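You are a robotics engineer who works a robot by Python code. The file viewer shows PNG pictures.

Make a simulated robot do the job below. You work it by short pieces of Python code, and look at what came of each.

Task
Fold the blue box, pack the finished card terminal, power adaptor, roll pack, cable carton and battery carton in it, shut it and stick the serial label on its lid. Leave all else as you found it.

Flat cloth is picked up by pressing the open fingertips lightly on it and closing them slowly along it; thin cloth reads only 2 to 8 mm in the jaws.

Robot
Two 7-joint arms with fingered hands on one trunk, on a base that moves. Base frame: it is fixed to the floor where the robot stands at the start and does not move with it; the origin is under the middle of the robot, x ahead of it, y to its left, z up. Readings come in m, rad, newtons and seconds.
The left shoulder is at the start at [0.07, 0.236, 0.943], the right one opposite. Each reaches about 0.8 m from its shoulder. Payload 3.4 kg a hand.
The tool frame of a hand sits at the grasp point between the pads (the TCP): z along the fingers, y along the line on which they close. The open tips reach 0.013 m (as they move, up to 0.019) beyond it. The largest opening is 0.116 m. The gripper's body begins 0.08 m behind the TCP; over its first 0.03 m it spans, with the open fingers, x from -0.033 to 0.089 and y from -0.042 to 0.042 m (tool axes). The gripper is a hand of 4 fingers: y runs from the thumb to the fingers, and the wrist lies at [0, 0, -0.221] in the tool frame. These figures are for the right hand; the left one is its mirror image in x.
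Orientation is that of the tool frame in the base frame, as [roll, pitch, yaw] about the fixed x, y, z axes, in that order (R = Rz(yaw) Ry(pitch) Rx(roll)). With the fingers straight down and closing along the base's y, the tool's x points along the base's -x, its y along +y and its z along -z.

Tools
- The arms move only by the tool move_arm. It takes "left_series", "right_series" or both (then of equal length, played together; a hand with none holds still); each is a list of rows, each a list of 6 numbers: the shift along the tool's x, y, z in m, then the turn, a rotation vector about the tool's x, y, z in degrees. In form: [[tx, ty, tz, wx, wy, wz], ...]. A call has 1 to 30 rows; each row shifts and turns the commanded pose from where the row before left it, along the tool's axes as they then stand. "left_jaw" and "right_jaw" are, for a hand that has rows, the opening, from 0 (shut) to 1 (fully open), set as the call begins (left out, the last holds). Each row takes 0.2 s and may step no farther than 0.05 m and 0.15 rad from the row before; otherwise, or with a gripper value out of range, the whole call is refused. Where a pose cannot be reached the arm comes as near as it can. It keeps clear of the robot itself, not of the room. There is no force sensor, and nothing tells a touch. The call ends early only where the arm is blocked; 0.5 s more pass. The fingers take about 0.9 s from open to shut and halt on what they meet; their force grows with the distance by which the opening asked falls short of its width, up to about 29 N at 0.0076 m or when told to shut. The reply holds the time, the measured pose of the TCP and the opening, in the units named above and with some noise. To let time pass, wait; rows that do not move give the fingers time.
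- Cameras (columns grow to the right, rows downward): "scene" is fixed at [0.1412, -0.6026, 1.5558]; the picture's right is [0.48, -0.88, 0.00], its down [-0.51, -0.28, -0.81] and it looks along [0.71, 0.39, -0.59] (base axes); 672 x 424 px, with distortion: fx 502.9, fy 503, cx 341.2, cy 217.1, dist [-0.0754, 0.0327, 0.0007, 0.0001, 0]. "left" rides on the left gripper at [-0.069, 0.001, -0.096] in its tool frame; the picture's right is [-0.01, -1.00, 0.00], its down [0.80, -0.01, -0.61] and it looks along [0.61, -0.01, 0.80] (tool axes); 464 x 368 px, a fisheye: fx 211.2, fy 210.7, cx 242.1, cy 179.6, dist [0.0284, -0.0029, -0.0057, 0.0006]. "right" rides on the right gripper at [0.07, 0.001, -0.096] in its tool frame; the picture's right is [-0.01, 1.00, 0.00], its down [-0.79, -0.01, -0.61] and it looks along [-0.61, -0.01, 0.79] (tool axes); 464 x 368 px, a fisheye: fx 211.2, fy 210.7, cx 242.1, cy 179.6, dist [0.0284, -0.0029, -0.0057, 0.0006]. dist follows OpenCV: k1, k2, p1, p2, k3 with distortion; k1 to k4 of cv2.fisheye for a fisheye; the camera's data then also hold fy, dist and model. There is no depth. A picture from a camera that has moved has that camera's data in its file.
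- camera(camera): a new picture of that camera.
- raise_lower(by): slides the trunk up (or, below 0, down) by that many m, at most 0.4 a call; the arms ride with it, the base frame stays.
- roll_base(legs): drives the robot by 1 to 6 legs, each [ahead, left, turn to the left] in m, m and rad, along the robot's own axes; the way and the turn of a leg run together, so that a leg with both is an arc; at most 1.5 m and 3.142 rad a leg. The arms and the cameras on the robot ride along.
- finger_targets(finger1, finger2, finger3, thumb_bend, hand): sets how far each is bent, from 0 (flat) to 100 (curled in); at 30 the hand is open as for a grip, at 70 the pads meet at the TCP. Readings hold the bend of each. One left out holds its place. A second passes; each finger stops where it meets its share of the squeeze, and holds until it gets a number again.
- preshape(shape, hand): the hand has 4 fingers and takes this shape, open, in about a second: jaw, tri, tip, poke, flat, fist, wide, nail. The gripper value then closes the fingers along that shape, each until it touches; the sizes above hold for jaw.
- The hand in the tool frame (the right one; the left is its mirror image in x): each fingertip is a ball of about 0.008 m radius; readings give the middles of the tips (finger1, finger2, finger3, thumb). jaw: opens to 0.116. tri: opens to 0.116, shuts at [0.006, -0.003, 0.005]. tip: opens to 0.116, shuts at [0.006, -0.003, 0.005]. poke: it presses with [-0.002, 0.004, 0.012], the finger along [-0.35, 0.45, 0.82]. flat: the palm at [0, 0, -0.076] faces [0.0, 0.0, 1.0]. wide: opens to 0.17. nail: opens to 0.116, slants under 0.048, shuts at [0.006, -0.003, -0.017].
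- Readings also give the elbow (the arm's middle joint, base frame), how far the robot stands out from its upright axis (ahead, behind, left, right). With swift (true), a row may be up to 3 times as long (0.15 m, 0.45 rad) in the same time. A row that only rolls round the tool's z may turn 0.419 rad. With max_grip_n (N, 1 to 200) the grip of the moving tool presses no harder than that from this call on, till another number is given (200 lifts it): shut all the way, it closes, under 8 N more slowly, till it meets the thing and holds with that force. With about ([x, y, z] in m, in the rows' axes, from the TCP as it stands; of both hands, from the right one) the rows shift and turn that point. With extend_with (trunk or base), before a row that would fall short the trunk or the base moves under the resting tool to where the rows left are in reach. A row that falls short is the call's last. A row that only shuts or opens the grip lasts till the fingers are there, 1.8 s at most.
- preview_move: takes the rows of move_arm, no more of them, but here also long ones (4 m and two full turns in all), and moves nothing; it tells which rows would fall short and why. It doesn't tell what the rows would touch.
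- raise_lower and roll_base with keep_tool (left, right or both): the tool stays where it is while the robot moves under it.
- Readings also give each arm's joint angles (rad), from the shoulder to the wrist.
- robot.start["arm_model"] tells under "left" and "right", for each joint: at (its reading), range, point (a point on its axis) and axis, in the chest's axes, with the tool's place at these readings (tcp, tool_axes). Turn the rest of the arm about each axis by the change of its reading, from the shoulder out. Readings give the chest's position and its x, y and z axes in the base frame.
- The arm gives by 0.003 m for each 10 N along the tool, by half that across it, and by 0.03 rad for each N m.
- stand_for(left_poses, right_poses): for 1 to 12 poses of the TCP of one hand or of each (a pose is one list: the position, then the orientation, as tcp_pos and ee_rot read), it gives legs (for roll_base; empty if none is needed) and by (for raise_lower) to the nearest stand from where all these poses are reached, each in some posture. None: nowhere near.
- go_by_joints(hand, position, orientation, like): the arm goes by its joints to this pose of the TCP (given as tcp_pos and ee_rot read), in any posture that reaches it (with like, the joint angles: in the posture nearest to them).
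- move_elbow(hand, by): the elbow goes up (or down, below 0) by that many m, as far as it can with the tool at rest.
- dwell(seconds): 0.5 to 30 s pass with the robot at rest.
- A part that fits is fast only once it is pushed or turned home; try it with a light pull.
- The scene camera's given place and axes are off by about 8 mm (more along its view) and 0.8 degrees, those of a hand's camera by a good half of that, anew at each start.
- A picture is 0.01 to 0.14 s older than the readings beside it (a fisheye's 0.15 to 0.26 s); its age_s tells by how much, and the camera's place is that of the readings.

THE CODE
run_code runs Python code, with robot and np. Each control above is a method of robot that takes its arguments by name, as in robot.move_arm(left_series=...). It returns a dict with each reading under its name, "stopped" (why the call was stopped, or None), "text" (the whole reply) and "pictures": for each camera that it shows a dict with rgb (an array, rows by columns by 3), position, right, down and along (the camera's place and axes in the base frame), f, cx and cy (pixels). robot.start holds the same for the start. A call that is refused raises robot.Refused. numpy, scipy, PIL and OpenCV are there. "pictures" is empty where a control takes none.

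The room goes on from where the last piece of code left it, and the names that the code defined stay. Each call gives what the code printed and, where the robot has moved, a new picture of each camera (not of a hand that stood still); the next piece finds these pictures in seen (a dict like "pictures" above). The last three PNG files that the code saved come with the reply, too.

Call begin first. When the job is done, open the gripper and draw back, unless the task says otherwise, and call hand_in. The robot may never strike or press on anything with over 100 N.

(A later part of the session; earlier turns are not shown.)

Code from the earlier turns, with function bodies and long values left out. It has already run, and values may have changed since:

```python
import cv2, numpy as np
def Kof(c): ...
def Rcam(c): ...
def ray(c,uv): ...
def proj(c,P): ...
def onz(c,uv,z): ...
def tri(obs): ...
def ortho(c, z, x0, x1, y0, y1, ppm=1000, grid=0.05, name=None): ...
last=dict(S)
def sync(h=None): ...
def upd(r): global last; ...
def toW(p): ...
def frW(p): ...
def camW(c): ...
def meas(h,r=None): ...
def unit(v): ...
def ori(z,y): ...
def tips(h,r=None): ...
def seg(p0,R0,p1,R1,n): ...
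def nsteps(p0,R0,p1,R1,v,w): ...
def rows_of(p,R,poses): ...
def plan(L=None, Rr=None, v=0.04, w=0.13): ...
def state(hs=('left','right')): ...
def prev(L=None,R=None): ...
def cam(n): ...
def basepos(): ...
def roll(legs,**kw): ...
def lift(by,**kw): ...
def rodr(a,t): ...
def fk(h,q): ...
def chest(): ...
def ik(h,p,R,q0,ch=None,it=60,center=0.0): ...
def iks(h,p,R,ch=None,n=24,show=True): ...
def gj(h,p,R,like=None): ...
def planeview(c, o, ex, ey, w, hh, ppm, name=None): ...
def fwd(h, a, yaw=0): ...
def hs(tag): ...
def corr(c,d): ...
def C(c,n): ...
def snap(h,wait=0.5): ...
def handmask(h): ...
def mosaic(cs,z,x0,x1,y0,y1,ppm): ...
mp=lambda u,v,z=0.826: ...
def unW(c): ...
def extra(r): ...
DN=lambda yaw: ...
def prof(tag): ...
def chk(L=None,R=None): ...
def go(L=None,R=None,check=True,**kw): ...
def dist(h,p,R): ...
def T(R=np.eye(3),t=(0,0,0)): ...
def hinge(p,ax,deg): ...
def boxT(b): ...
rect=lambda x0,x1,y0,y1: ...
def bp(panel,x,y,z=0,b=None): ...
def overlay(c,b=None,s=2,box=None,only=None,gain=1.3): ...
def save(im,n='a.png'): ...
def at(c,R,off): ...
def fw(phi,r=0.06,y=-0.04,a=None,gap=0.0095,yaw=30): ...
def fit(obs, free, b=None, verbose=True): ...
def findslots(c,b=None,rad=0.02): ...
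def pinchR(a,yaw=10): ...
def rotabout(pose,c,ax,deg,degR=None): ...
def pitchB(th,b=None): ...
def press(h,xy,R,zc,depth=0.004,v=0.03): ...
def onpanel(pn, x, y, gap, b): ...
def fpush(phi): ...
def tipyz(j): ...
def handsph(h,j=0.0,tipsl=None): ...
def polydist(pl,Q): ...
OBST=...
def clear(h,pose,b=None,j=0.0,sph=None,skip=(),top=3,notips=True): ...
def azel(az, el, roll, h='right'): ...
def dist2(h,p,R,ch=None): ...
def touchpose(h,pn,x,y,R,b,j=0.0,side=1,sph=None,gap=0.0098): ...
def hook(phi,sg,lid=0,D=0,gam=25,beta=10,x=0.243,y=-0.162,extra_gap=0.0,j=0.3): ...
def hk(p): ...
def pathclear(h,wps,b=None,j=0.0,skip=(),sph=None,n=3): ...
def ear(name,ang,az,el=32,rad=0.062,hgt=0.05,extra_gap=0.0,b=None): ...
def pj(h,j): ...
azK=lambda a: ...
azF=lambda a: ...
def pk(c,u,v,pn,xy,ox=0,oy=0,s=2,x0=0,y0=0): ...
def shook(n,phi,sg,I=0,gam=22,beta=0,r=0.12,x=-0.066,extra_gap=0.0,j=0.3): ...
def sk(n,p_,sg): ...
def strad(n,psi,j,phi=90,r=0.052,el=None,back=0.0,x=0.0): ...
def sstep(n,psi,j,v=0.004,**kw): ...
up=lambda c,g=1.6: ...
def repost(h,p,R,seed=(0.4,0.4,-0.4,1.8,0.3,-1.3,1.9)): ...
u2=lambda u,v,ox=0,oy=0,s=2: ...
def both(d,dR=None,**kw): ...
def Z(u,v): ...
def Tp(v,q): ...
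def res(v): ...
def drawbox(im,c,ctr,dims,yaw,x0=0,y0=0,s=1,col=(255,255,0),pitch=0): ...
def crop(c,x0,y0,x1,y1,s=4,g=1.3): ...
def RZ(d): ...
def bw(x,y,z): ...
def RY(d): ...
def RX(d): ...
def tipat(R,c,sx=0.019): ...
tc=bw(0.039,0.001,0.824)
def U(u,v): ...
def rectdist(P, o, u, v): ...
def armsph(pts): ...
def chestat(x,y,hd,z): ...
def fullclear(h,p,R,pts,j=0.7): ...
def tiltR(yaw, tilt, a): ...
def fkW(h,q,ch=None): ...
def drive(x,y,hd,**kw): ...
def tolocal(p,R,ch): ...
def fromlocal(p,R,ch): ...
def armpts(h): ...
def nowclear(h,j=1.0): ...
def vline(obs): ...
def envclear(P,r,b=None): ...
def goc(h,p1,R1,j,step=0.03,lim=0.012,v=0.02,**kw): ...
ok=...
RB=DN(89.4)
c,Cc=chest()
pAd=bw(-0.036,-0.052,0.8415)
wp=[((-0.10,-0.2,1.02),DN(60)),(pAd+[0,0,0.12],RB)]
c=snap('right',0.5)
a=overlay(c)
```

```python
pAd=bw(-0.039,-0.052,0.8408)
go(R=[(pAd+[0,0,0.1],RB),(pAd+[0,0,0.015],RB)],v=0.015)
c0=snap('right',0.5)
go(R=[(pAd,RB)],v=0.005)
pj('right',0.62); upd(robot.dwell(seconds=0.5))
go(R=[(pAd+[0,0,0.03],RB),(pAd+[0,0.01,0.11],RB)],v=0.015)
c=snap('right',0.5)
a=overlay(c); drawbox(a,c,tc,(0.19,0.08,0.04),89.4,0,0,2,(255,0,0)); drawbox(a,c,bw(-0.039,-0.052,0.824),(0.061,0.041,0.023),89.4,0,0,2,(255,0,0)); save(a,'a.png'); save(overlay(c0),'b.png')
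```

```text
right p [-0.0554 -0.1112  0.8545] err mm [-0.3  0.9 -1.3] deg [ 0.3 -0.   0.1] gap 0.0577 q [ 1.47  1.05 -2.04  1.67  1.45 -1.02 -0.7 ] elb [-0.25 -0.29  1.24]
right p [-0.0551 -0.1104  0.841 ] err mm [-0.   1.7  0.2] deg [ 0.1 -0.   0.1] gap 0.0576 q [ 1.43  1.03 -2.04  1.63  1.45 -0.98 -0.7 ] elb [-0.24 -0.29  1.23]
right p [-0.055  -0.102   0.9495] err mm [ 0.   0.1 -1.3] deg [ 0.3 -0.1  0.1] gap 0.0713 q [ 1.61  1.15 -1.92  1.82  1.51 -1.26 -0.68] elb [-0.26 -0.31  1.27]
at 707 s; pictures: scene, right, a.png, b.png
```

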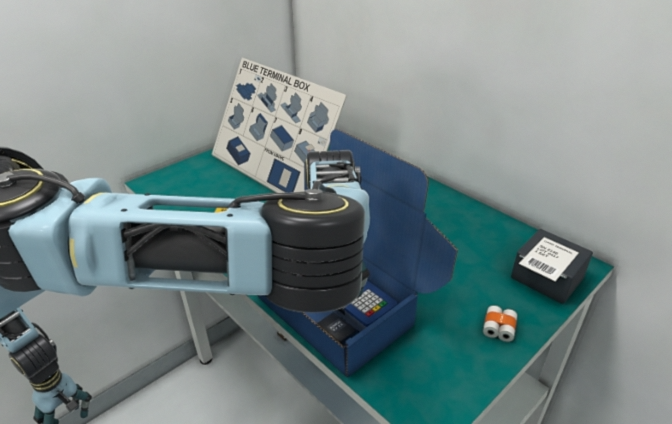

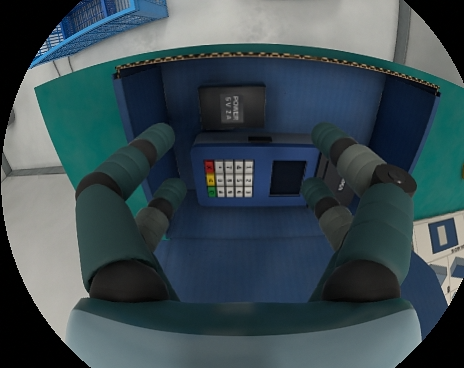

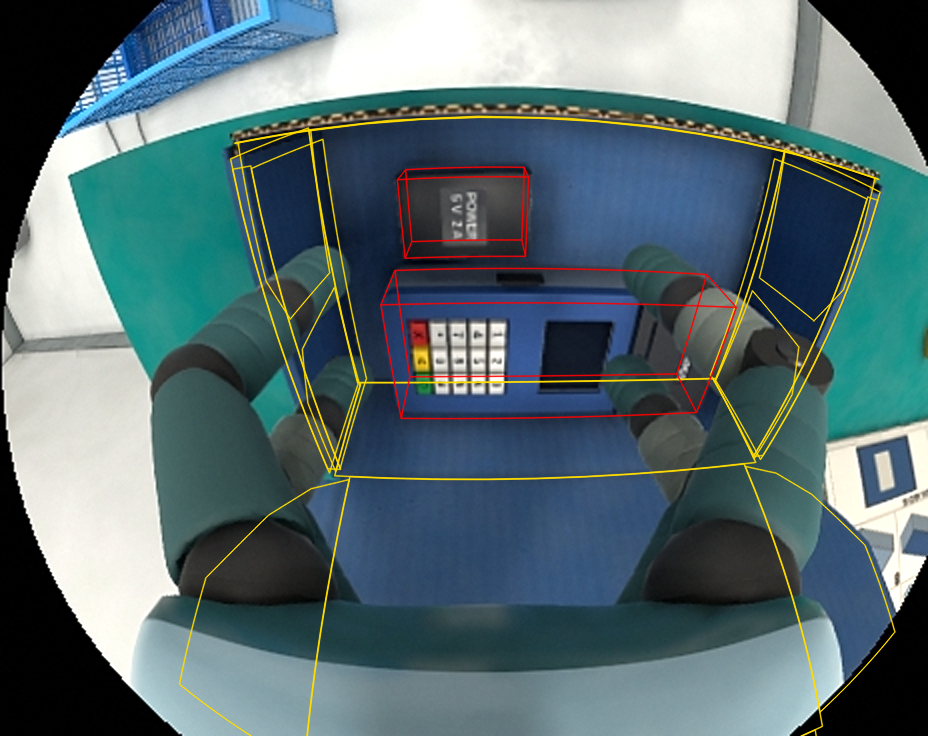

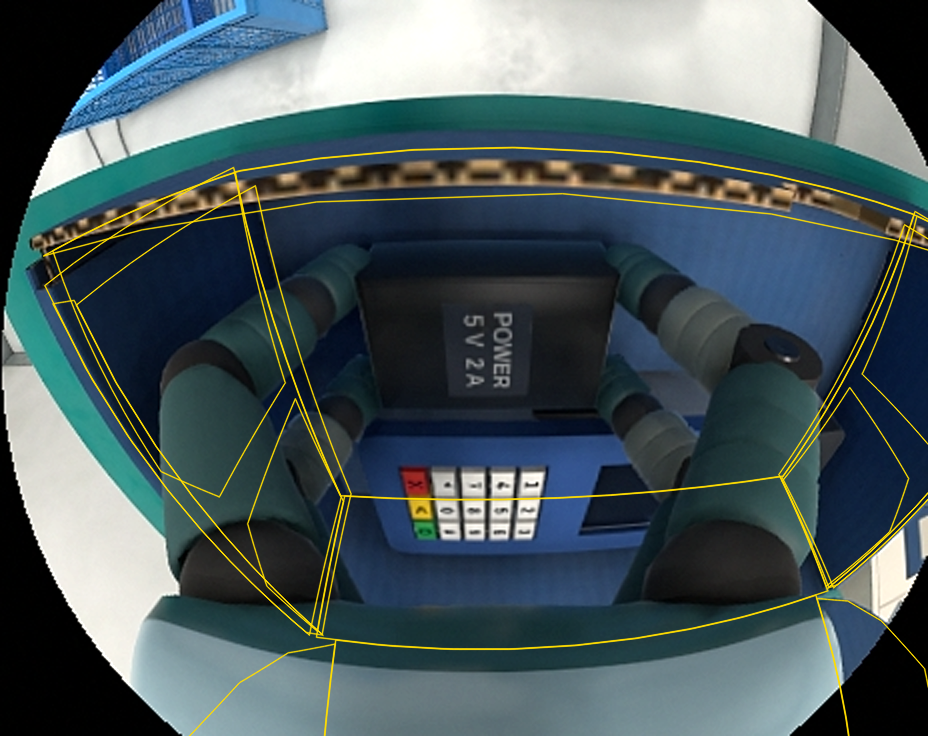

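```python
go(R=[((-0.1,-0.2,1.05),DN(70)),((-0.16,-0.36,1.05),DN(40))],v=0.04,rj=0.75)
drive(-0.37,0.05,0)
state(['right']); print(nowclear('right',0.75))
pR=np.array([0.180,-0.313,0.84])
for yaw in (26.5,206.5):
    q,e,m,pts=ik('right',pR,DN(yaw),last['right_joint angles']); print(q.round(2),e,pts[3].round(2),fullclear('right',pR,DN(yaw),pts,0.75),clear('right',(pR,DN(yaw)),j=0.75,skip=('roll',)))
```

```text
right p [-0.1605 -0.3613  1.0473] err mm [-0.5 -1.3 -2.7] deg [0.2 0.1 0.1] gap 0.0854 q [ 1.85  1.97 -1.76  1.9   1.49 -1.67 -0.56] elb [-0.47 -0.37  1.24]
base (array([-0.3702,  0.0577]), -0.0040000000000000036)
right p [-0.0753 -0.4952  1.0471] err mm [0. 0. 0.] deg [0. 0. 0.] gap 0.0854 q [ 1.85  1.97 -1.76  1.9   1.49 -1.67 -0.56] elb [-0.38 -0.45  1.24]
{'sign': 0.692, 'wall': 0.541, 'lwall': 0.835, 'lid': 0.225}
[ 1.43  0.68 -2.13  0.94  1.89 -0.99 -0.26] 5.253581779418353e-06 [-0.08 -0.34  1.22] {'sign': np.float64(0.47769723989418544), 'wall': np.float64(0.28523306966646417), 'lwall': np.float64(0.834540095071272), 'lid': np.float64(0.04893422618068753)} [(-5.5, 'roll', 'dist'), (7.5, 'table', 'tip'), (54.7, 'DR', 'cam')]
[ 1.24  0.73 -1.72  0.94  1.58 -1.12 -3.  ] 0.11253639603286765 [-0.09 -0.35  1.19] {'sign': np.float64(0.5028348216059749), 'wall': np.float64(0.28523306966646417), 'lwall': np.float64(0.834540095071272), 'lid': np.float64(0.044435279682765186)} [(-5.5, 'roll', 'dist'), (7.5, 'table', 'tip'), (62.5, 'DR', 'wrist')]
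at 712 s; pictures: scene, right, left
```

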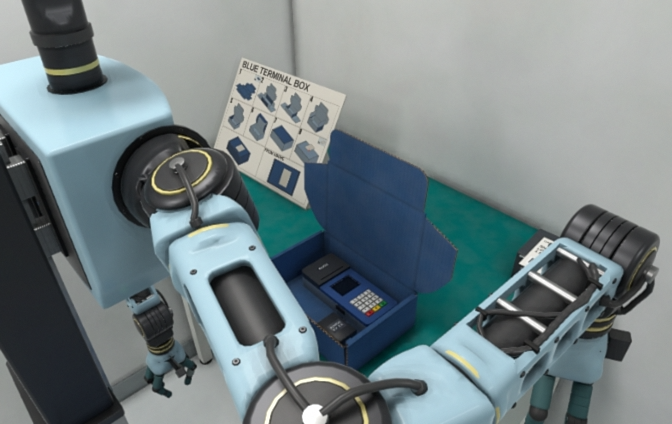

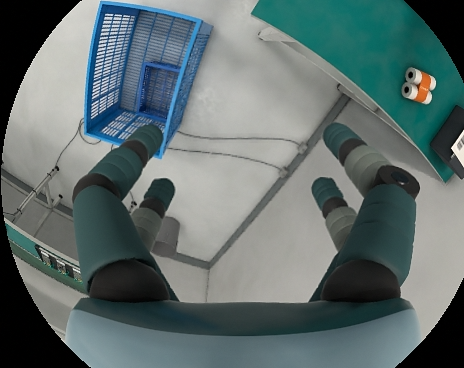

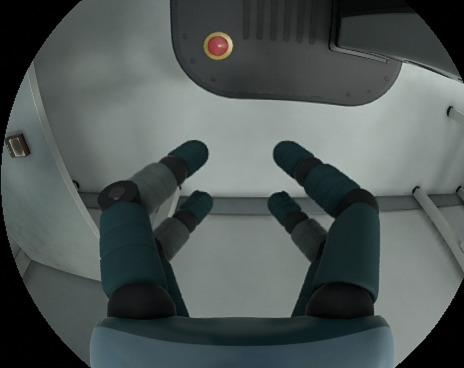

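```python
RR_=DN(26.5)
wp=[((0.16,-0.42,0.97),RR_),((0.18,-0.33,0.95),RR_)]
print(pathclear('right',wp+[((0.18,-0.313,0.885),RR_)],j=0.75))
go(R=wp,v=0.035)
r1=snap('right',0.5)
go(R=[((0.18,-0.313,0.885),RR_)],v=0.02)
r2=snap('right',0.5); print(nowclear('right',0.75))
a=up(r1,1.2); b=up(r2,1.2); drawbox(b,r2,(0.18,-0.313,0.82),(0.057,0.057,0.0285),26.5,0,0,2,(255,0,0)); save(a,'a.png'); save(b,'b.png')
```

```text
[(22.5, 'roll', 'tip', 0.98), (46.3, 'DR', 'cam', 0.84), (52.5, 'table', 'tip', 0.98)]
right p [ 0.1805 -0.3291  0.9506] err mm [0.5 0.9 0.6] deg [-0.4  0.1 -0. ] gap 0.0854 q [ 1.61  0.89 -1.95  1.2   1.72 -1.25 -0.18] elb [-0.11 -0.38  1.27]
right p [ 0.1802 -0.3138  0.886 ] err mm [ 0.2 -0.8  1. ] deg [-0.3  0.  -0.1] gap 0.0854 q [ 1.45  0.8  -1.94  1.1   1.7  -1.13 -0.18] elb [-0.1  -0.36  1.23]
{'sign': 0.482, 'wall': 0.285, 'lwall': 0.832, 'lid': 0.052}
at 717 s; pictures: scene, right, a.png, b.png
```

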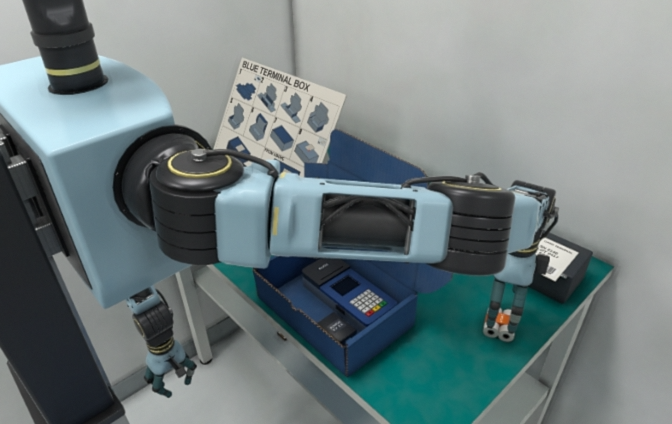

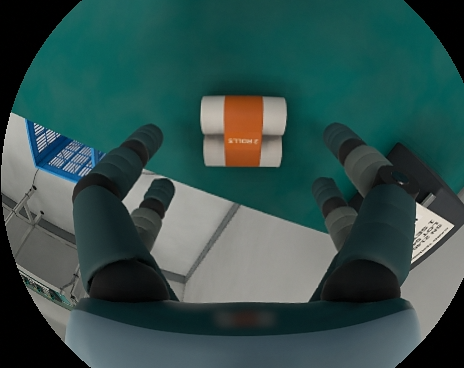

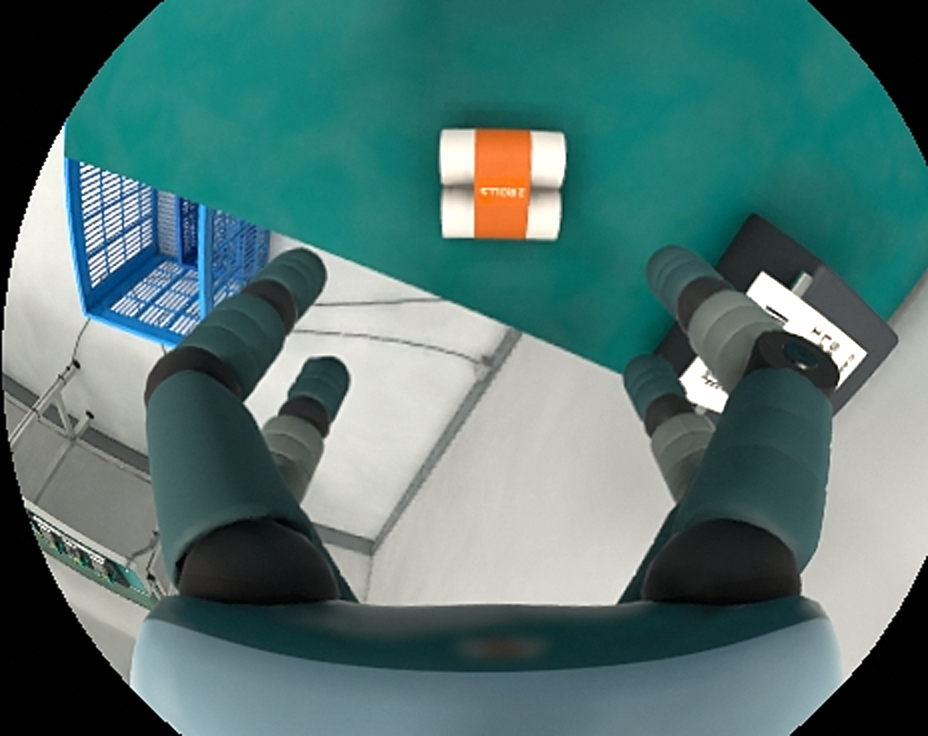

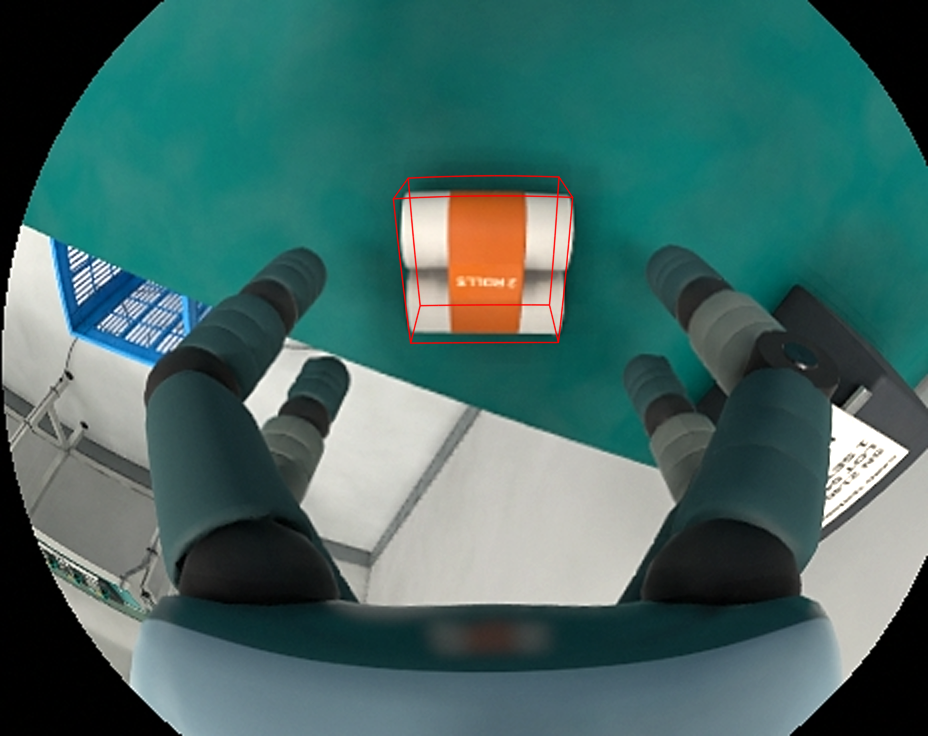

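```python
OBST.pop('roll',None)
pR=np.array([0.1808,-0.3128,0.8395])
go(R=[(pR+[0,0,0.02],RR_),(pR,RR_)],v=0.01)
ims=[]
for j in (0.56,0.48,0.43):
    pj('right',j); c=snap('right',0.5); print(j,np.array(last['right_fingertips']).round(4)[:,1],last['right_finger_gap'])
ims.append(c['rgb'])
go(R=[(pR+[0,0,0.04],RR_)],v=0.01)
c=snap('right',0.5); ims.append(c['rgb']); print(np.array(last['right_fingertips']).round(4)[:,1],last['right_finger_gap'])
save(np.hstack(ims),'a.png')
```

```text
right p [ 0.181  -0.3118  0.8405] err mm [0.2 1.  1. ] deg [-0.2  0.  -0.1] gap 0.0854 q [ 1.36  0.72 -1.96  0.96  1.74 -1.05 -0.23] elb [-0.09 -0.34  1.21]
0.56 [ 0.0417  0.0407 -0.0408 -0.0404] 0.0649
0.48 [ 0.0362  0.0355 -0.0364 -0.0364] 0.0567
0.43 [ 0.0331  0.0336 -0.0339 -0.0338] 0.0515
right p [ 0.1807 -0.3118  0.8802] err mm [-0.1  1.   0.7] deg [-0.3 -0.  -0.1] gap 0.0516 q [ 1.44  0.79 -1.94  1.09  1.7  -1.12 -0.18] elb [-0.09 -0.36  1.23]
[ 0.0333  0.0332 -0.0339 -0.0339] 0.0516
at 725 s; pictures: scene, right, a.png
```

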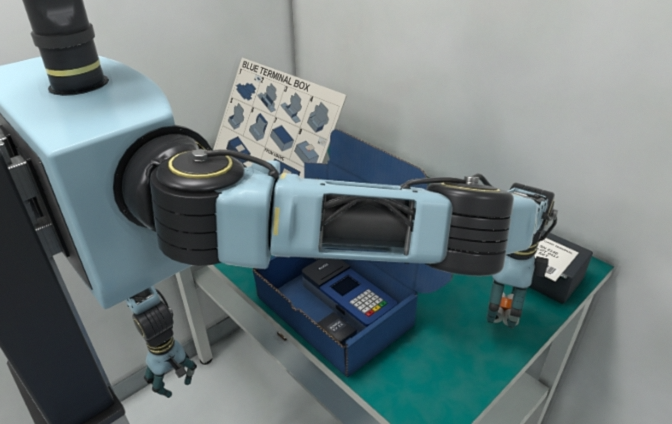

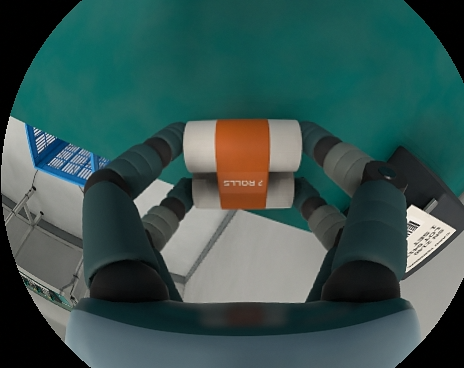

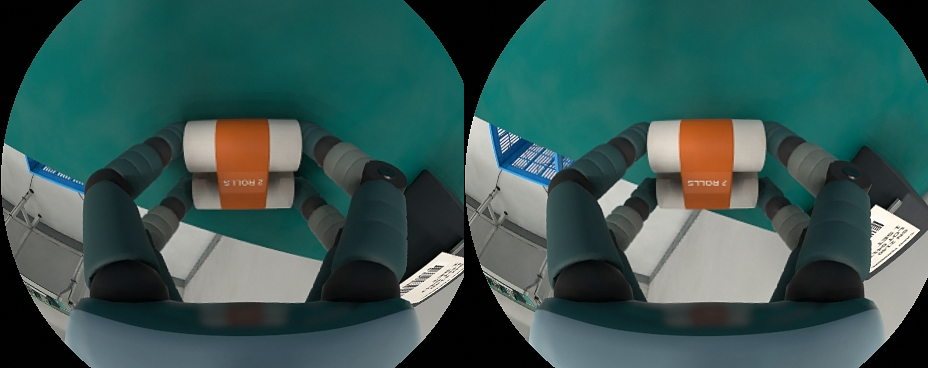

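```python
lift(0.05)
pRo=bw(-0.039,0.047,0.8443)
wp=[((0.16,-0.39,0.97),RR_),((-0.03,-0.36,0.98),DN(55)),((-0.06,-0.18,0.97),RB),(pRo+[0,0,0.115],RB)]
print(pathclear('right',wp,j=0.45),chk(R=wp))
go(R=wp,v=0.025,w=0.1)
go(R=[(pRo+[0,0,0.035],RB)],v=0.015)
c=snap('right',0.5); print(nowclear('right',0.45))
a=overlay(c,gain=1.6); drawbox(a,c,tc,(0.19,0.08,0.04),89.4,0,0,2,(255,0,0)); save(a,'a.png')
```

```text
chest [-0.3686  0.0512  1.3178]
[(42.2, 'DR', 'cam', 0.03), (52.2, 'GR', 'tip', 0.77), (52.2, 'IR', 'tip', 0.77)] []
right p [-0.0541 -0.0143  0.9609] err mm [-0.1 -1.2  1.6] deg [0.2 0.1 0.2] gap 0.0516 q [ 1.44  0.56 -1.92  2.14  1.23 -1.28  0.09] elb [-0.06 -0.31  1.28]
right p [-0.0551 -0.0139  0.8812] err mm [-1.  -0.8  1.9] deg [0.2 0.1 0.3] gap 0.0516 q [ 1.3   0.49 -2.03  1.97  1.08 -1.15  0.08] elb [-0.06 -0.29  1.24]
{'sign': 0.29, 'wall': 0.529, 'lwall': 0.668, 'lid': 0.076}
at 735 s; pictures: scene, right, left, a.png
```

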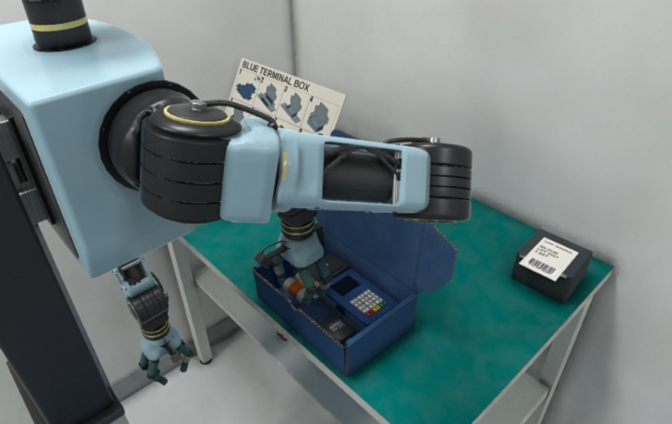

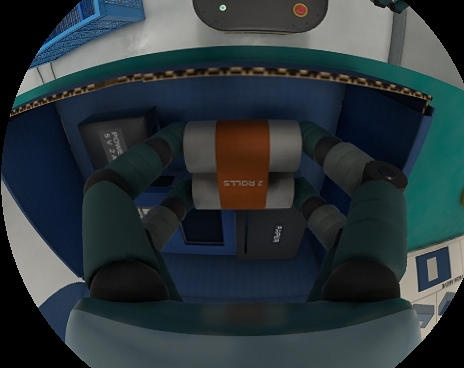

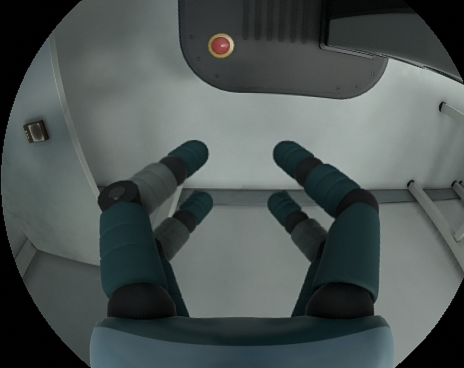

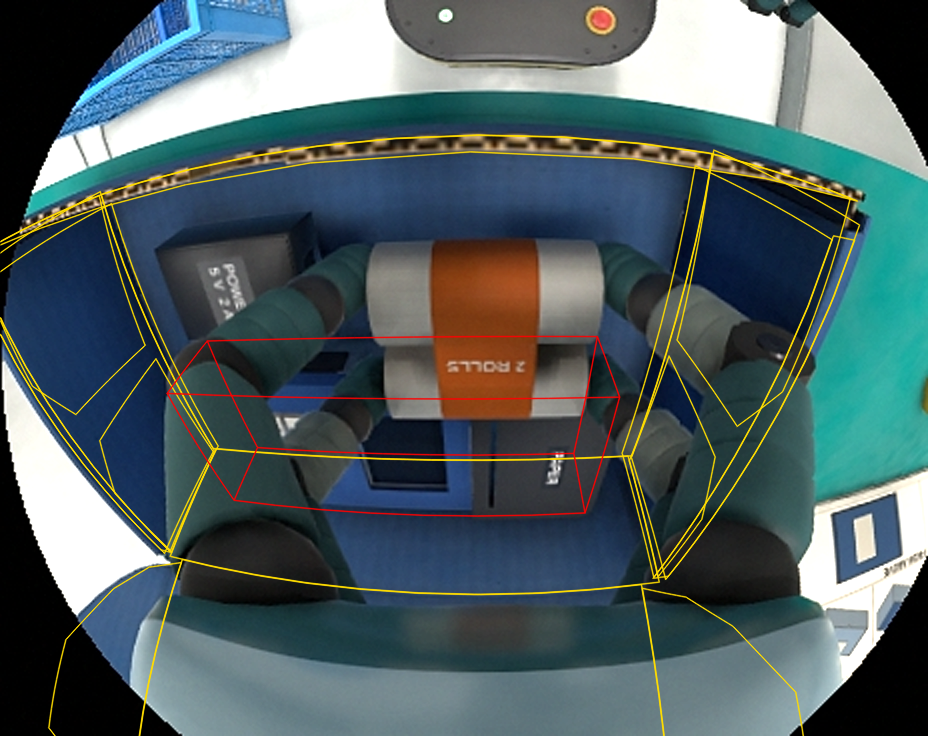

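```python
go(R=[(pRo+[0,0,0.008],RB),(pRo+[0,0,-0.0015],RB)],v=0.006)
pj('right',0.60); upd(robot.dwell(seconds=0.5))
go(R=[(pRo+[0,0,0.03],RB),(pRo+[0,-0.03,0.115],RB)],v=0.015)
c=snap('right',0.5)
a=overlay(c,gain=1.6); drawbox(a,c,bw(-0.039,0.047,0.824),(0.057,0.057,0.0285),89.4,0,0,2,(255,0,0)); save(a,'a.png')
```

```text
right p [-0.0561 -0.013   0.8445] err mm [-2.1  0.1  1.7] deg [0.2 0.1 0.2] gap 0.0516 q [ 1.23  0.45 -2.06  1.87  1.03 -1.09  0.07] elb [-0.07 -0.28  1.22]
right p [-0.0546 -0.0444  0.9624] err mm [-0.5 -1.3  3.1] deg [ 0.4 -0.1  0.2] gap 0.069 q [ 1.47  0.68 -1.96  2.21  1.22 -1.26  0.04] elb [-0.07 -0.33  1.28]
at 742 s; pictures: scene, right, a.png
```

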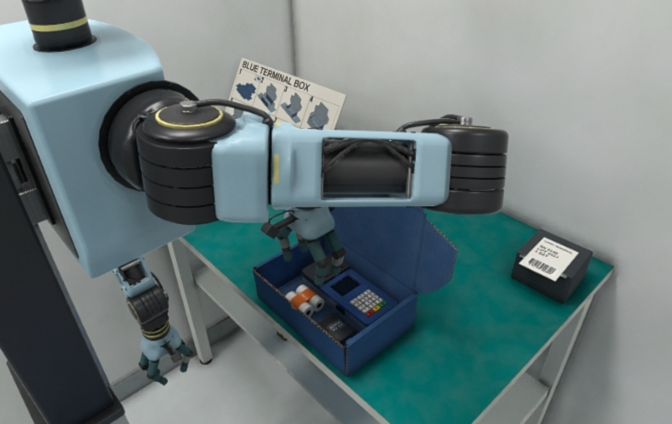

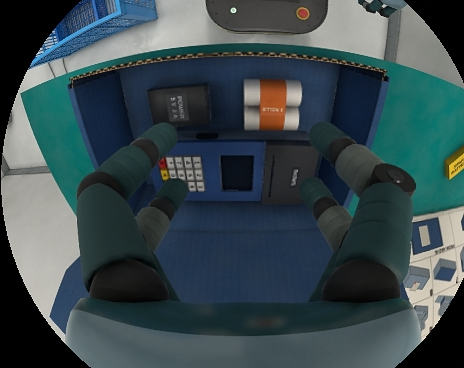

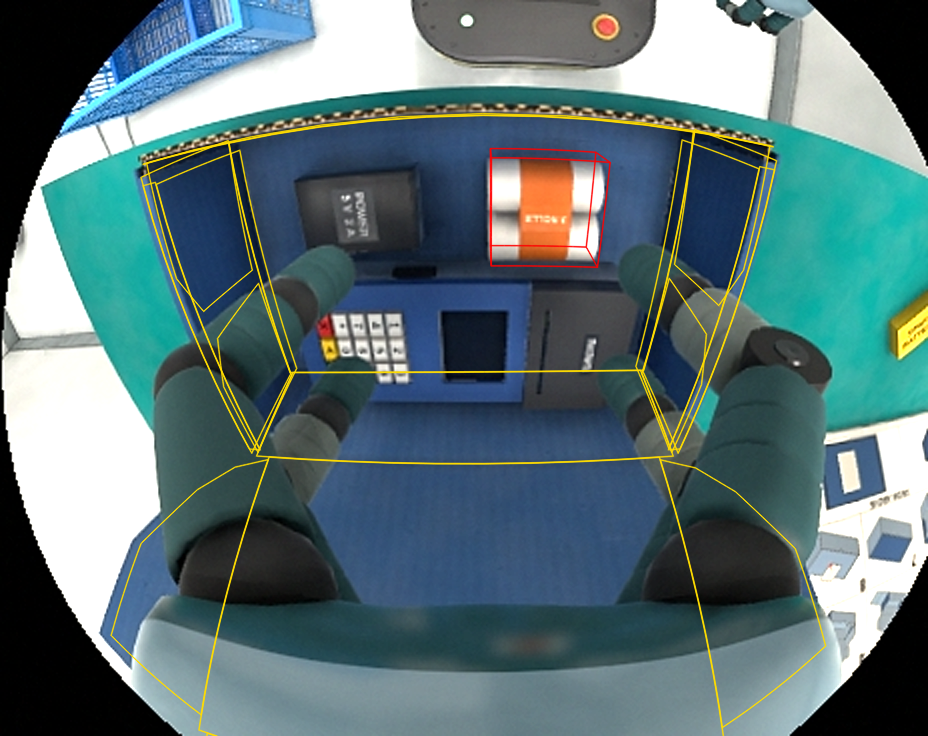

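```python
go(R=[((-0.08,-0.2,0.98),DN(70)),((-0.08,-0.36,1.0),DN(40))],v=0.035,rj=0.75)
drive(-0.56,0.12,12)
lift(1.42-chest()[0][2])
chC=chestat(-0.187,0.27,48,1.42)
carry=tolocal((0.39,0.16,1.19),DN(45),chC)
p,R=fromlocal(*carry,chest()); print(p)
go(R=[(p,R)],v=0.035)
drive(-0.60,0.27,48)
print(nowclear('right',0.75),nowclear('left',0.3)); state()
c,Cc=chest()
for dx in (0.1,0.2,0.3,0.41):
    p_,R_,pts=fkW('right',last['right_joint angles'],(c+[dx,0,0],Cc)); print(dx,p_.round(3),pts[3].round(2),{k:round(float(v),3) for k,v in fullclear('right',p_,R_,pts,0.75).items()})
```

```text
right p [-0.0791 -0.3611  1.001 ] err mm [ 0.9 -1.1  1. ] deg [-0.  -0.1  0.1] gap 0.0858 q [ 1.59  1.88 -1.93  2.26  1.34 -1.31 -0.29] elb [-0.36 -0.45  1.3 ]
base (array([-0.5613,  0.114 ]), 0.208)
chest [-0.5566  0.1133  1.4193]
[-0.1536 -0.3137  1.1885]
right p [-0.1539 -0.3144  1.1889] err mm [-0.3 -0.7  0.4] deg [0.4 0.2 0. ] gap 0.0858 q [ 1.71  1.93 -1.69  2.02  1.54 -1.6   0.14] elb [-0.45 -0.38  1.4 ]
base (array([-0.5983,  0.2698]), 0.837)
{'sign': 0.293, 'wall': 0.49, 'lwall': 0.487, 'lid': 0.145} {'sign': 0.757, 'wall': 1.136, 'lwall': 0.091, 'lid': 0.767}
left p [-0.6738  0.4716  0.6746] err mm [0. 0. 0.] deg [0. 0. 0.] gap 0.0346 q [ 0.1   0.48 -1.66  1.07  0.12 -0.58  1.56] elb [-0.79  0.57  1.16]
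right p [-0.0199  0.1591  1.1892] err mm [0. 0. 0.] deg [0. 0. 0.] gap 0.0858 q [ 1.7   1.93 -1.69  2.02  1.53 -1.6   0.14] elb [-0.23 -0.06  1.41]
0.1 [0.081 0.157 1.189] [-0.12 -0.07  1.4 ] {'sign': 0.209, 'wall': 0.39, 'lwall': 0.489, 'lid': 0.075}
0.2 [0.181 0.157 1.189] [-0.02 -0.07  1.4 ] {'sign': 0.135, 'wall': 0.29, 'lwall': 0.489, 'lid': 0.089}
0.3 [0.281 0.157 1.189] [ 0.08 -0.07  1.4 ] {'sign': 0.094, 'wall': 0.19, 'lwall': 0.489, 'lid': 0.158}
0.41 [0.391 0.157 1.189] [ 0.19 -0.07  1.4 ] {'sign': 0.13, 'wall': 0.08, 'lwall': 0.489, 'lid': 0.205}
at 753 s; pictures: scene, right, left
```

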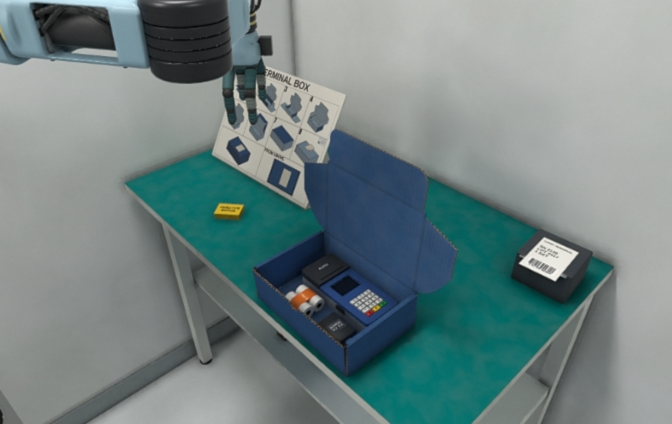

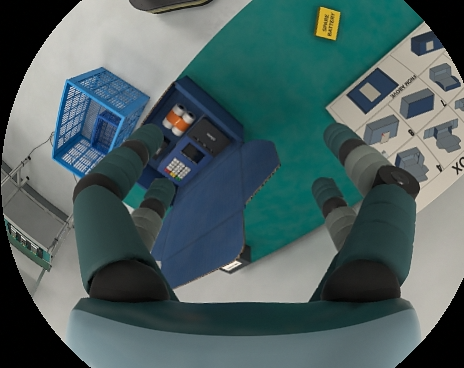

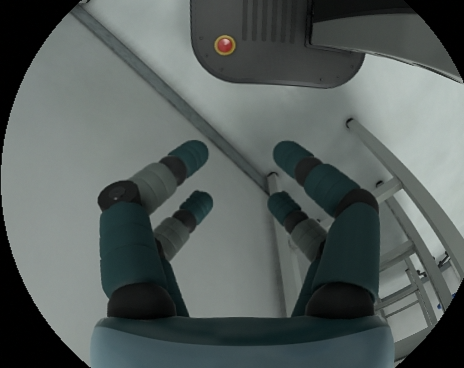

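```python
drive(-0.30,0.27,48)
drive(-0.20,0.27,48)
RC=DN(-32.7)
ok=goc('right',(0.40,0.15,1.09),DN(-10),0.75,step=0.05,v=0.03)
if ok:
    c,Cc=chest(); p_,R_,pts=fkW('right',last['right_joint angles'],(c+[0,0,-0.13],Cc)); cc=fullclear('right',p_,R_,pts,0.75); print(cc)
    if min(cc.values())>0.02:
        lift(-0.13); pj('right',0.95)
        ok=goc('right',(0.43,0.23,0.93),RC,0.95,step=0.03)
r1=snap('right',0.5)
a=up(r1,1.2); drawbox(a,r1,(0.437,0.2517,0.82),(0.095,0.05,0.024),-32.7,0,0,2,(255,0,0)); save(a,'a.png')
```

```text
base (array([-0.3025,  0.2728]), 0.8400000000000001)
base (array([-0.2011,  0.2686]), 0.8360000000000001)
[0.4015 0.15   1.0899] {'sign': 0.067, 'wall': 0.064, 'lwall': 0.476, 'lid': 0.206} elbow [ 0.19 -0.05  1.41] q [ 1.59  1.84 -1.91  1.86  1.48 -1.27  1.04]
{'sign': np.float64(0.07950990675333473), 'wall': np.float64(0.06349865334353334), 'lwall': np.float64(0.47658299039959817), 'lid': np.float64(0.07684428610415833)}
chest [-0.1987  0.2687  1.2889]
[0.4291 0.2304 0.9277] {'sign': 0.071, 'wall': 0.034, 'lwall': 0.406, 'lid': 0.09} elbow [0.25 0.01 1.28] q [ 1.56  1.5  -1.98  1.65  1.53 -1.15  1.57]
at 769 s; pictures: scene, right, left, a.png
```

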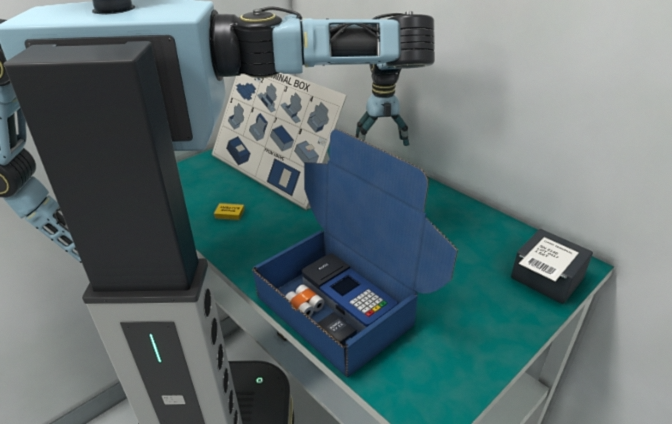

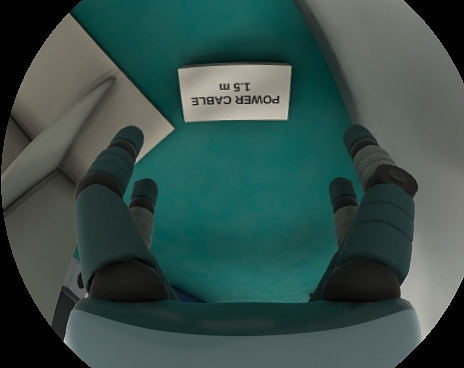

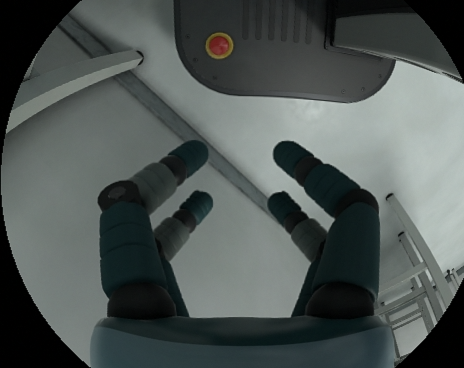

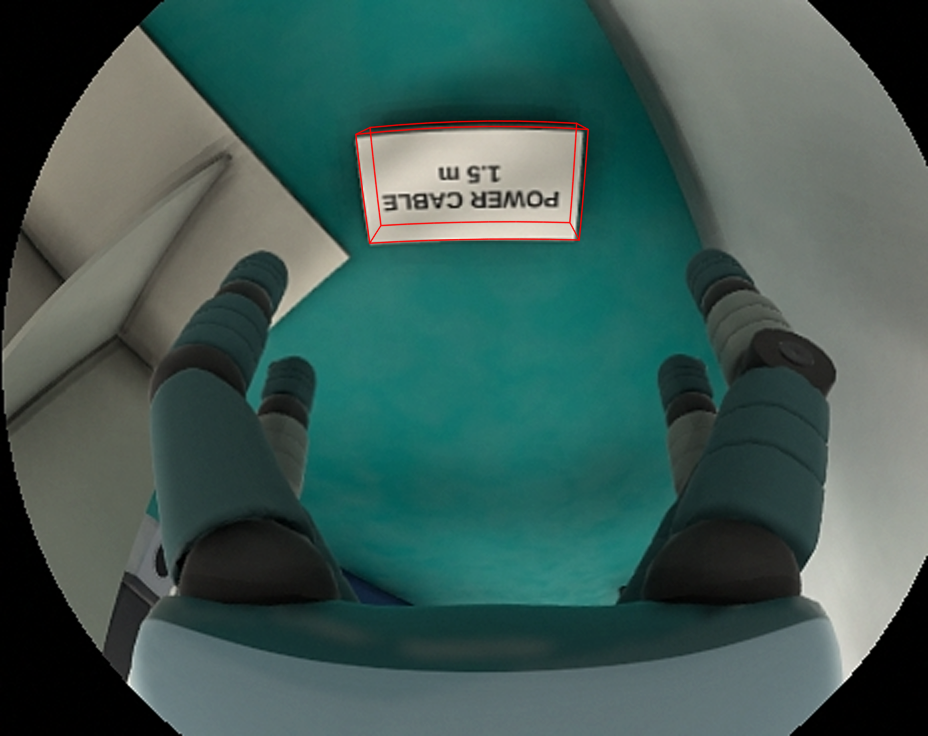

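```python
print(onz(r1,U(349,257),0.824))
pC=np.array([0.4365,0.252,0.8395])
ok=goc('right',pC+[0,0,0.045],RC,0.95,step=0.03)
c=snap('right',0.5); ims=[c['rgb']]
if ok: ok=goc('right',pC,RC,0.95,step=0.015,v=0.008)
if ok:
    for j in (0.86,0.80,0.75):
        pj('right',j); c=snap('right',0.5); print(j,np.array(last['right_fingertips']).round(4)[:,1],last['right_finger_gap'])
    ims.append(c['rgb'])
save(np.hstack(ims),'a.png')
```

```text
[[0.3601 0.2534 0.824 ]]
[0.4363 0.2517 0.8846] {'sign': 0.055, 'wall': 0.026, 'lwall': 0.385, 'lid': 0.095} elbow [0.27 0.05 1.27] q [ 1.45  1.35 -2.01  1.51  1.57 -1.02  1.58]
[0.4367 0.2513 0.8388] {'sign': 0.039, 'wall': 0.026, 'lwall': 0.385, 'lid': 0.097} elbow [0.28 0.07 1.25] q [ 1.37  1.24 -2.07  1.39  1.63 -0.88  1.55]
0.86 [ 0.0535  0.0541 -0.0545 -0.0557] 0.1005
0.8 [ 0.0507  0.0517 -0.0522 -0.0529] 0.0982
0.75 [ 0.0511  0.0511 -0.0513 -0.051 ] 0.0963
at 779 s; pictures: scene, right, a.png
```

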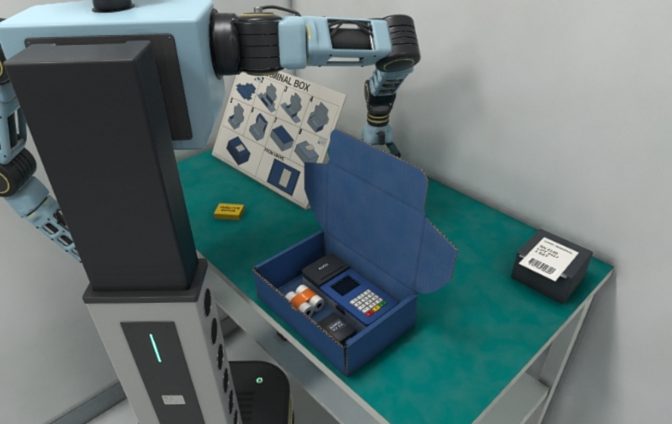

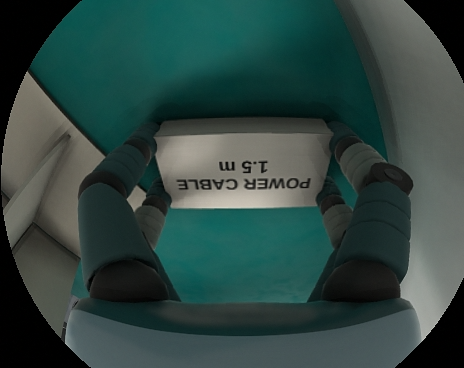

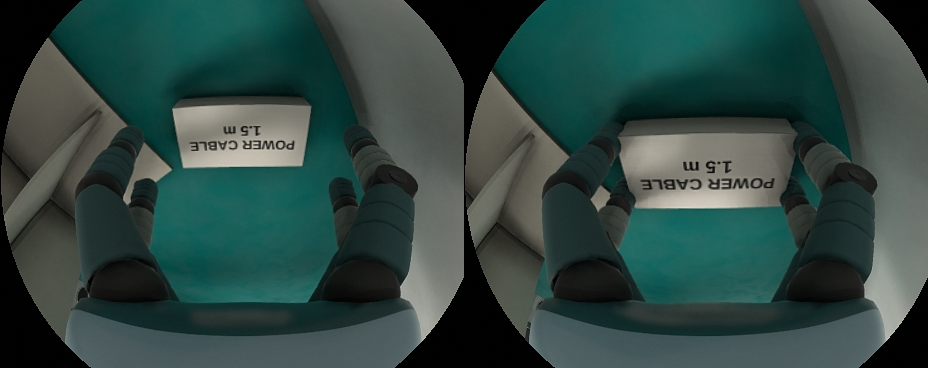

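```python
ok=goc('right',pC+[-0.003,-0.005,0.045],RC,0.8,step=0.023,v=0.01)
c=snap('right',0.5); print(np.array(last['right_fingertips']).round(4)[:,1]); save(c['rgb'],'a.png')
if ok: ok=goc('right',(0.41,0.16,0.97),DN(-15),0.8,step=0.04,v=0.02)
if ok:
    lift(1.42-chest()[0][2])
    ok=goc('right',(0.385,0.16,1.19),DN(45),0.8,step=0.04,v=0.02)
print(np.array(last['right_fingertips']).round(4)[:,1])
```

```text
[0.4332 0.2474 0.8834] {'sign': 0.054, 'wall': 0.033, 'lwall': 0.389, 'lid': 0.095} elbow [0.27 0.04 1.27] q [ 1.46  1.37 -2.03  1.53  1.57 -1.    1.58]
[ 0.0511  0.0511 -0.0513 -0.051 ]
[0.4106 0.1609 0.9688] {'sign': 0.076, 'wall': 0.054, 'lwall': 0.467, 'lid': 0.078} elbow [ 0.2  -0.05  1.28] q [ 1.58  1.8  -1.87  1.83  1.49 -1.3   1.14]
chest [-0.1974  0.2702  1.4216]
[0.3842 0.1593 1.1916] {'sign': 0.127, 'wall': 0.087, 'lwall': 0.487, 'lid': 0.21} elbow [ 0.18 -0.07  1.41] q [ 1.7   1.92 -1.69  2.    1.53 -1.59  0.13]
[ 0.0511  0.0511 -0.0513 -0.051 ]
at 792 s; pictures: scene, right, left, a.png
```

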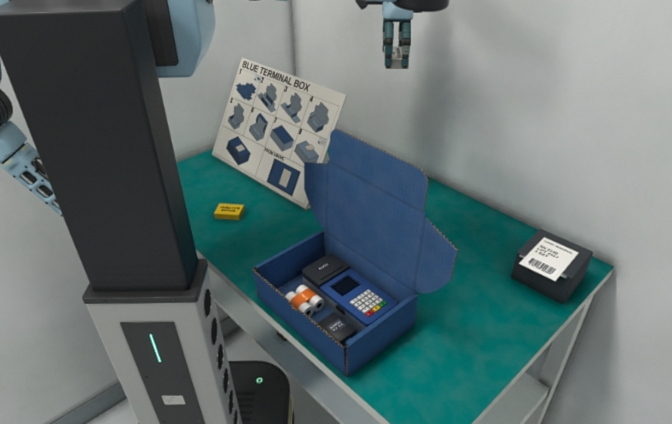

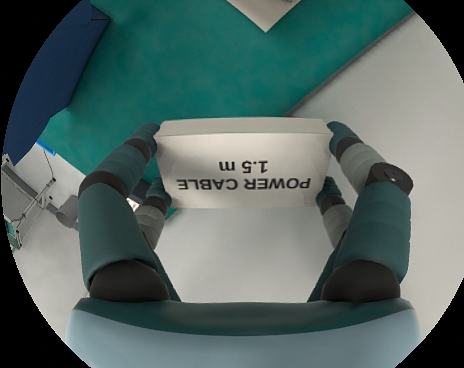

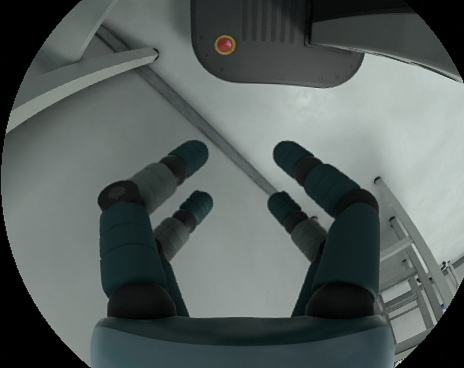

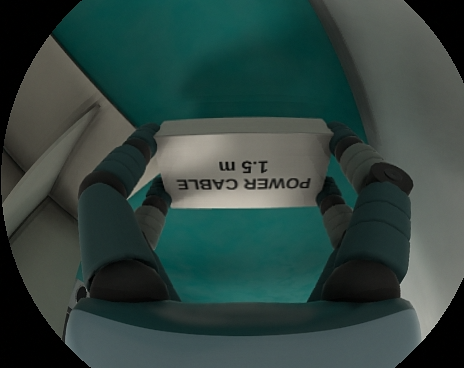

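```python
drive(-0.62,0.25,45)
print(nowclear('right',0.8))
go(R=[((-0.08,0.1,1.17),DN(70))],v=0.03)
lift(-0.14)
pCa=bw(-0.039,0.046,0.8725)
for j in (0.8,0.9): print(clear('right',(pCa,RB),j=j,top=4))
wp=[((-0.065,0.03,0.99),RB),(pCa+[0,0,0.09],RB),(pCa+[0,0,0.03],RB)]
print(pathclear('right',wp,j=0.8),chk(R=wp))
go(R=wp,v=0.02,w=0.1)
c=snap('right',0.5); cs=snap('scene',0); print(nowclear('right',0.8))
a=overlay(c,gain=1.4); drawbox(a,c,bw(-0.040,0.045,0.824),(0.057,0.055,0.0285),89.4,0,0,2,(255,0,0)); save(a,'a.png')
```

```text
base (array([-0.6194,  0.2555]), 0.788)
{'sign': 0.319, 'wall': 0.507, 'lwall': 0.516, 'lid': 0.118}
right p [-0.083   0.1014  1.1708] err mm [-3.   1.4  0.8] deg [ 0.  -0.3 -0. ] gap 0.0962 q [ 1.65  2.07 -1.72  2.18  1.49 -1.52 -0.32] elb [-0.3  -0.12  1.41]
chest [-0.6167  0.2522  1.2822]
[(8.7, 'terminal', 'tip'), (13.2, 'GL', 'dist'), (13.2, 'IL', 'dist'), (18.8, 'FL', 'dist')]
[(9.2, 'terminal', 'tip'), (9.5, 'IL', 'tip'), (12.2, 'GL', 'dist'), (15.0, 'FL', 'tip')]
[(15.3, 'GL', 'tip', 0.95), (15.3, 'IL', 'tip', 0.95), (20.9, 'FL', 'tip', 0.95)] []
right p [-0.0556 -0.013   0.9025] err mm [-1.6  1.1 -0. ] deg [-0.3  0.2 -0.1] gap 0.0962 q [ 1.63  2.09 -2.1   1.78  1.43 -1.12 -1.04] elb [-0.31 -0.12  1.26]
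{'sign': 0.284, 'wall': 0.53, 'lwall': 0.516, 'lid': 0.078}
at 802 s; pictures: scene, right, left, a.png
```

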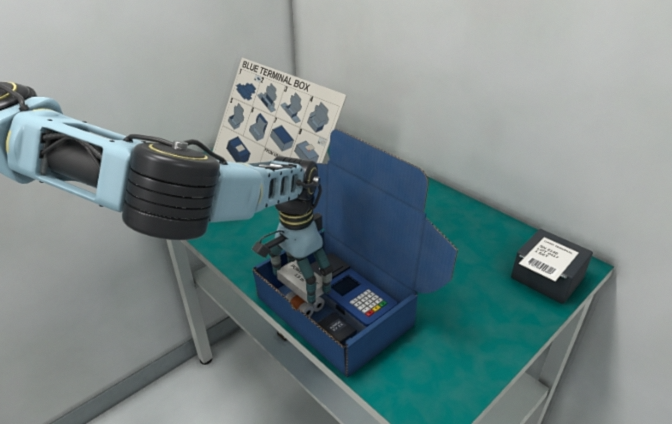

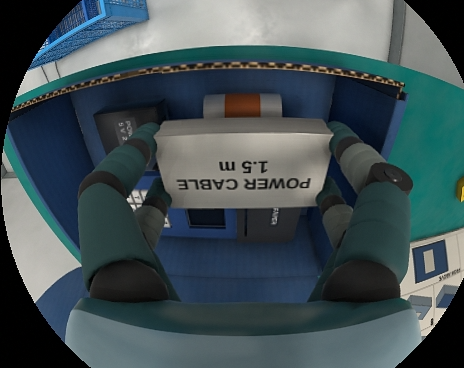

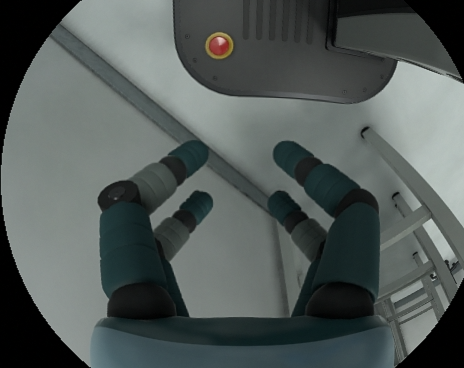

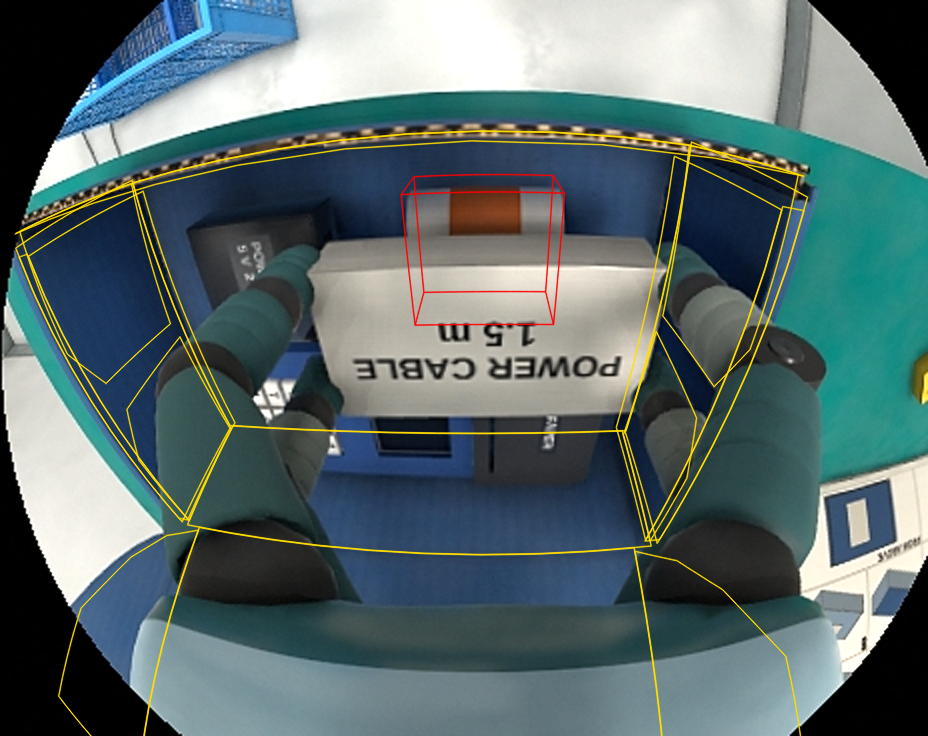

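```python
pCa=bw(-0.0375,0.045,0.8715)
go(R=[(pCa+[0,0,0.008],RB),(pCa,RB)],v=0.006)
pj('right',0.89); upd(robot.dwell(seconds=0.5))
go(R=[(pCa+[0,0,0.035],RB),(pCa+[0,-0.03,0.10],RB)],v=0.012)
c=snap('right',0.5); cs=snap('scene',0)
a=overlay(c,gain=1.4); drawbox(a,c,bw(-0.039,0.046,0.8525),(0.092,0.049,0.024),89.4,0,0,2,(255,0,0)); save(a,'a.png')
save(crop(cs,240,220,430,385,s=5,g=1.5),'b.png')
```

```text
right p [-0.0529 -0.0143  0.8702] err mm [-0.4  0.8 -1.3] deg [-0.3  0.1 -0.1] gap 0.0962 q [ 1.66  2.03 -2.22  1.71  1.43 -1.02 -1.04] elb [-0.29 -0.12  1.26]
right p [-0.0527 -0.0441  0.97  ] err mm [-0.1  1.  -1.5] deg [-0.1  0.1 -0.1] gap 0.1049 q [ 1.58  2.21 -1.84  1.82  1.49 -1.32 -1.16] elb [-0.33 -0.13  1.27]
at 808 s; pictures: scene, right, a.png, b.png
```

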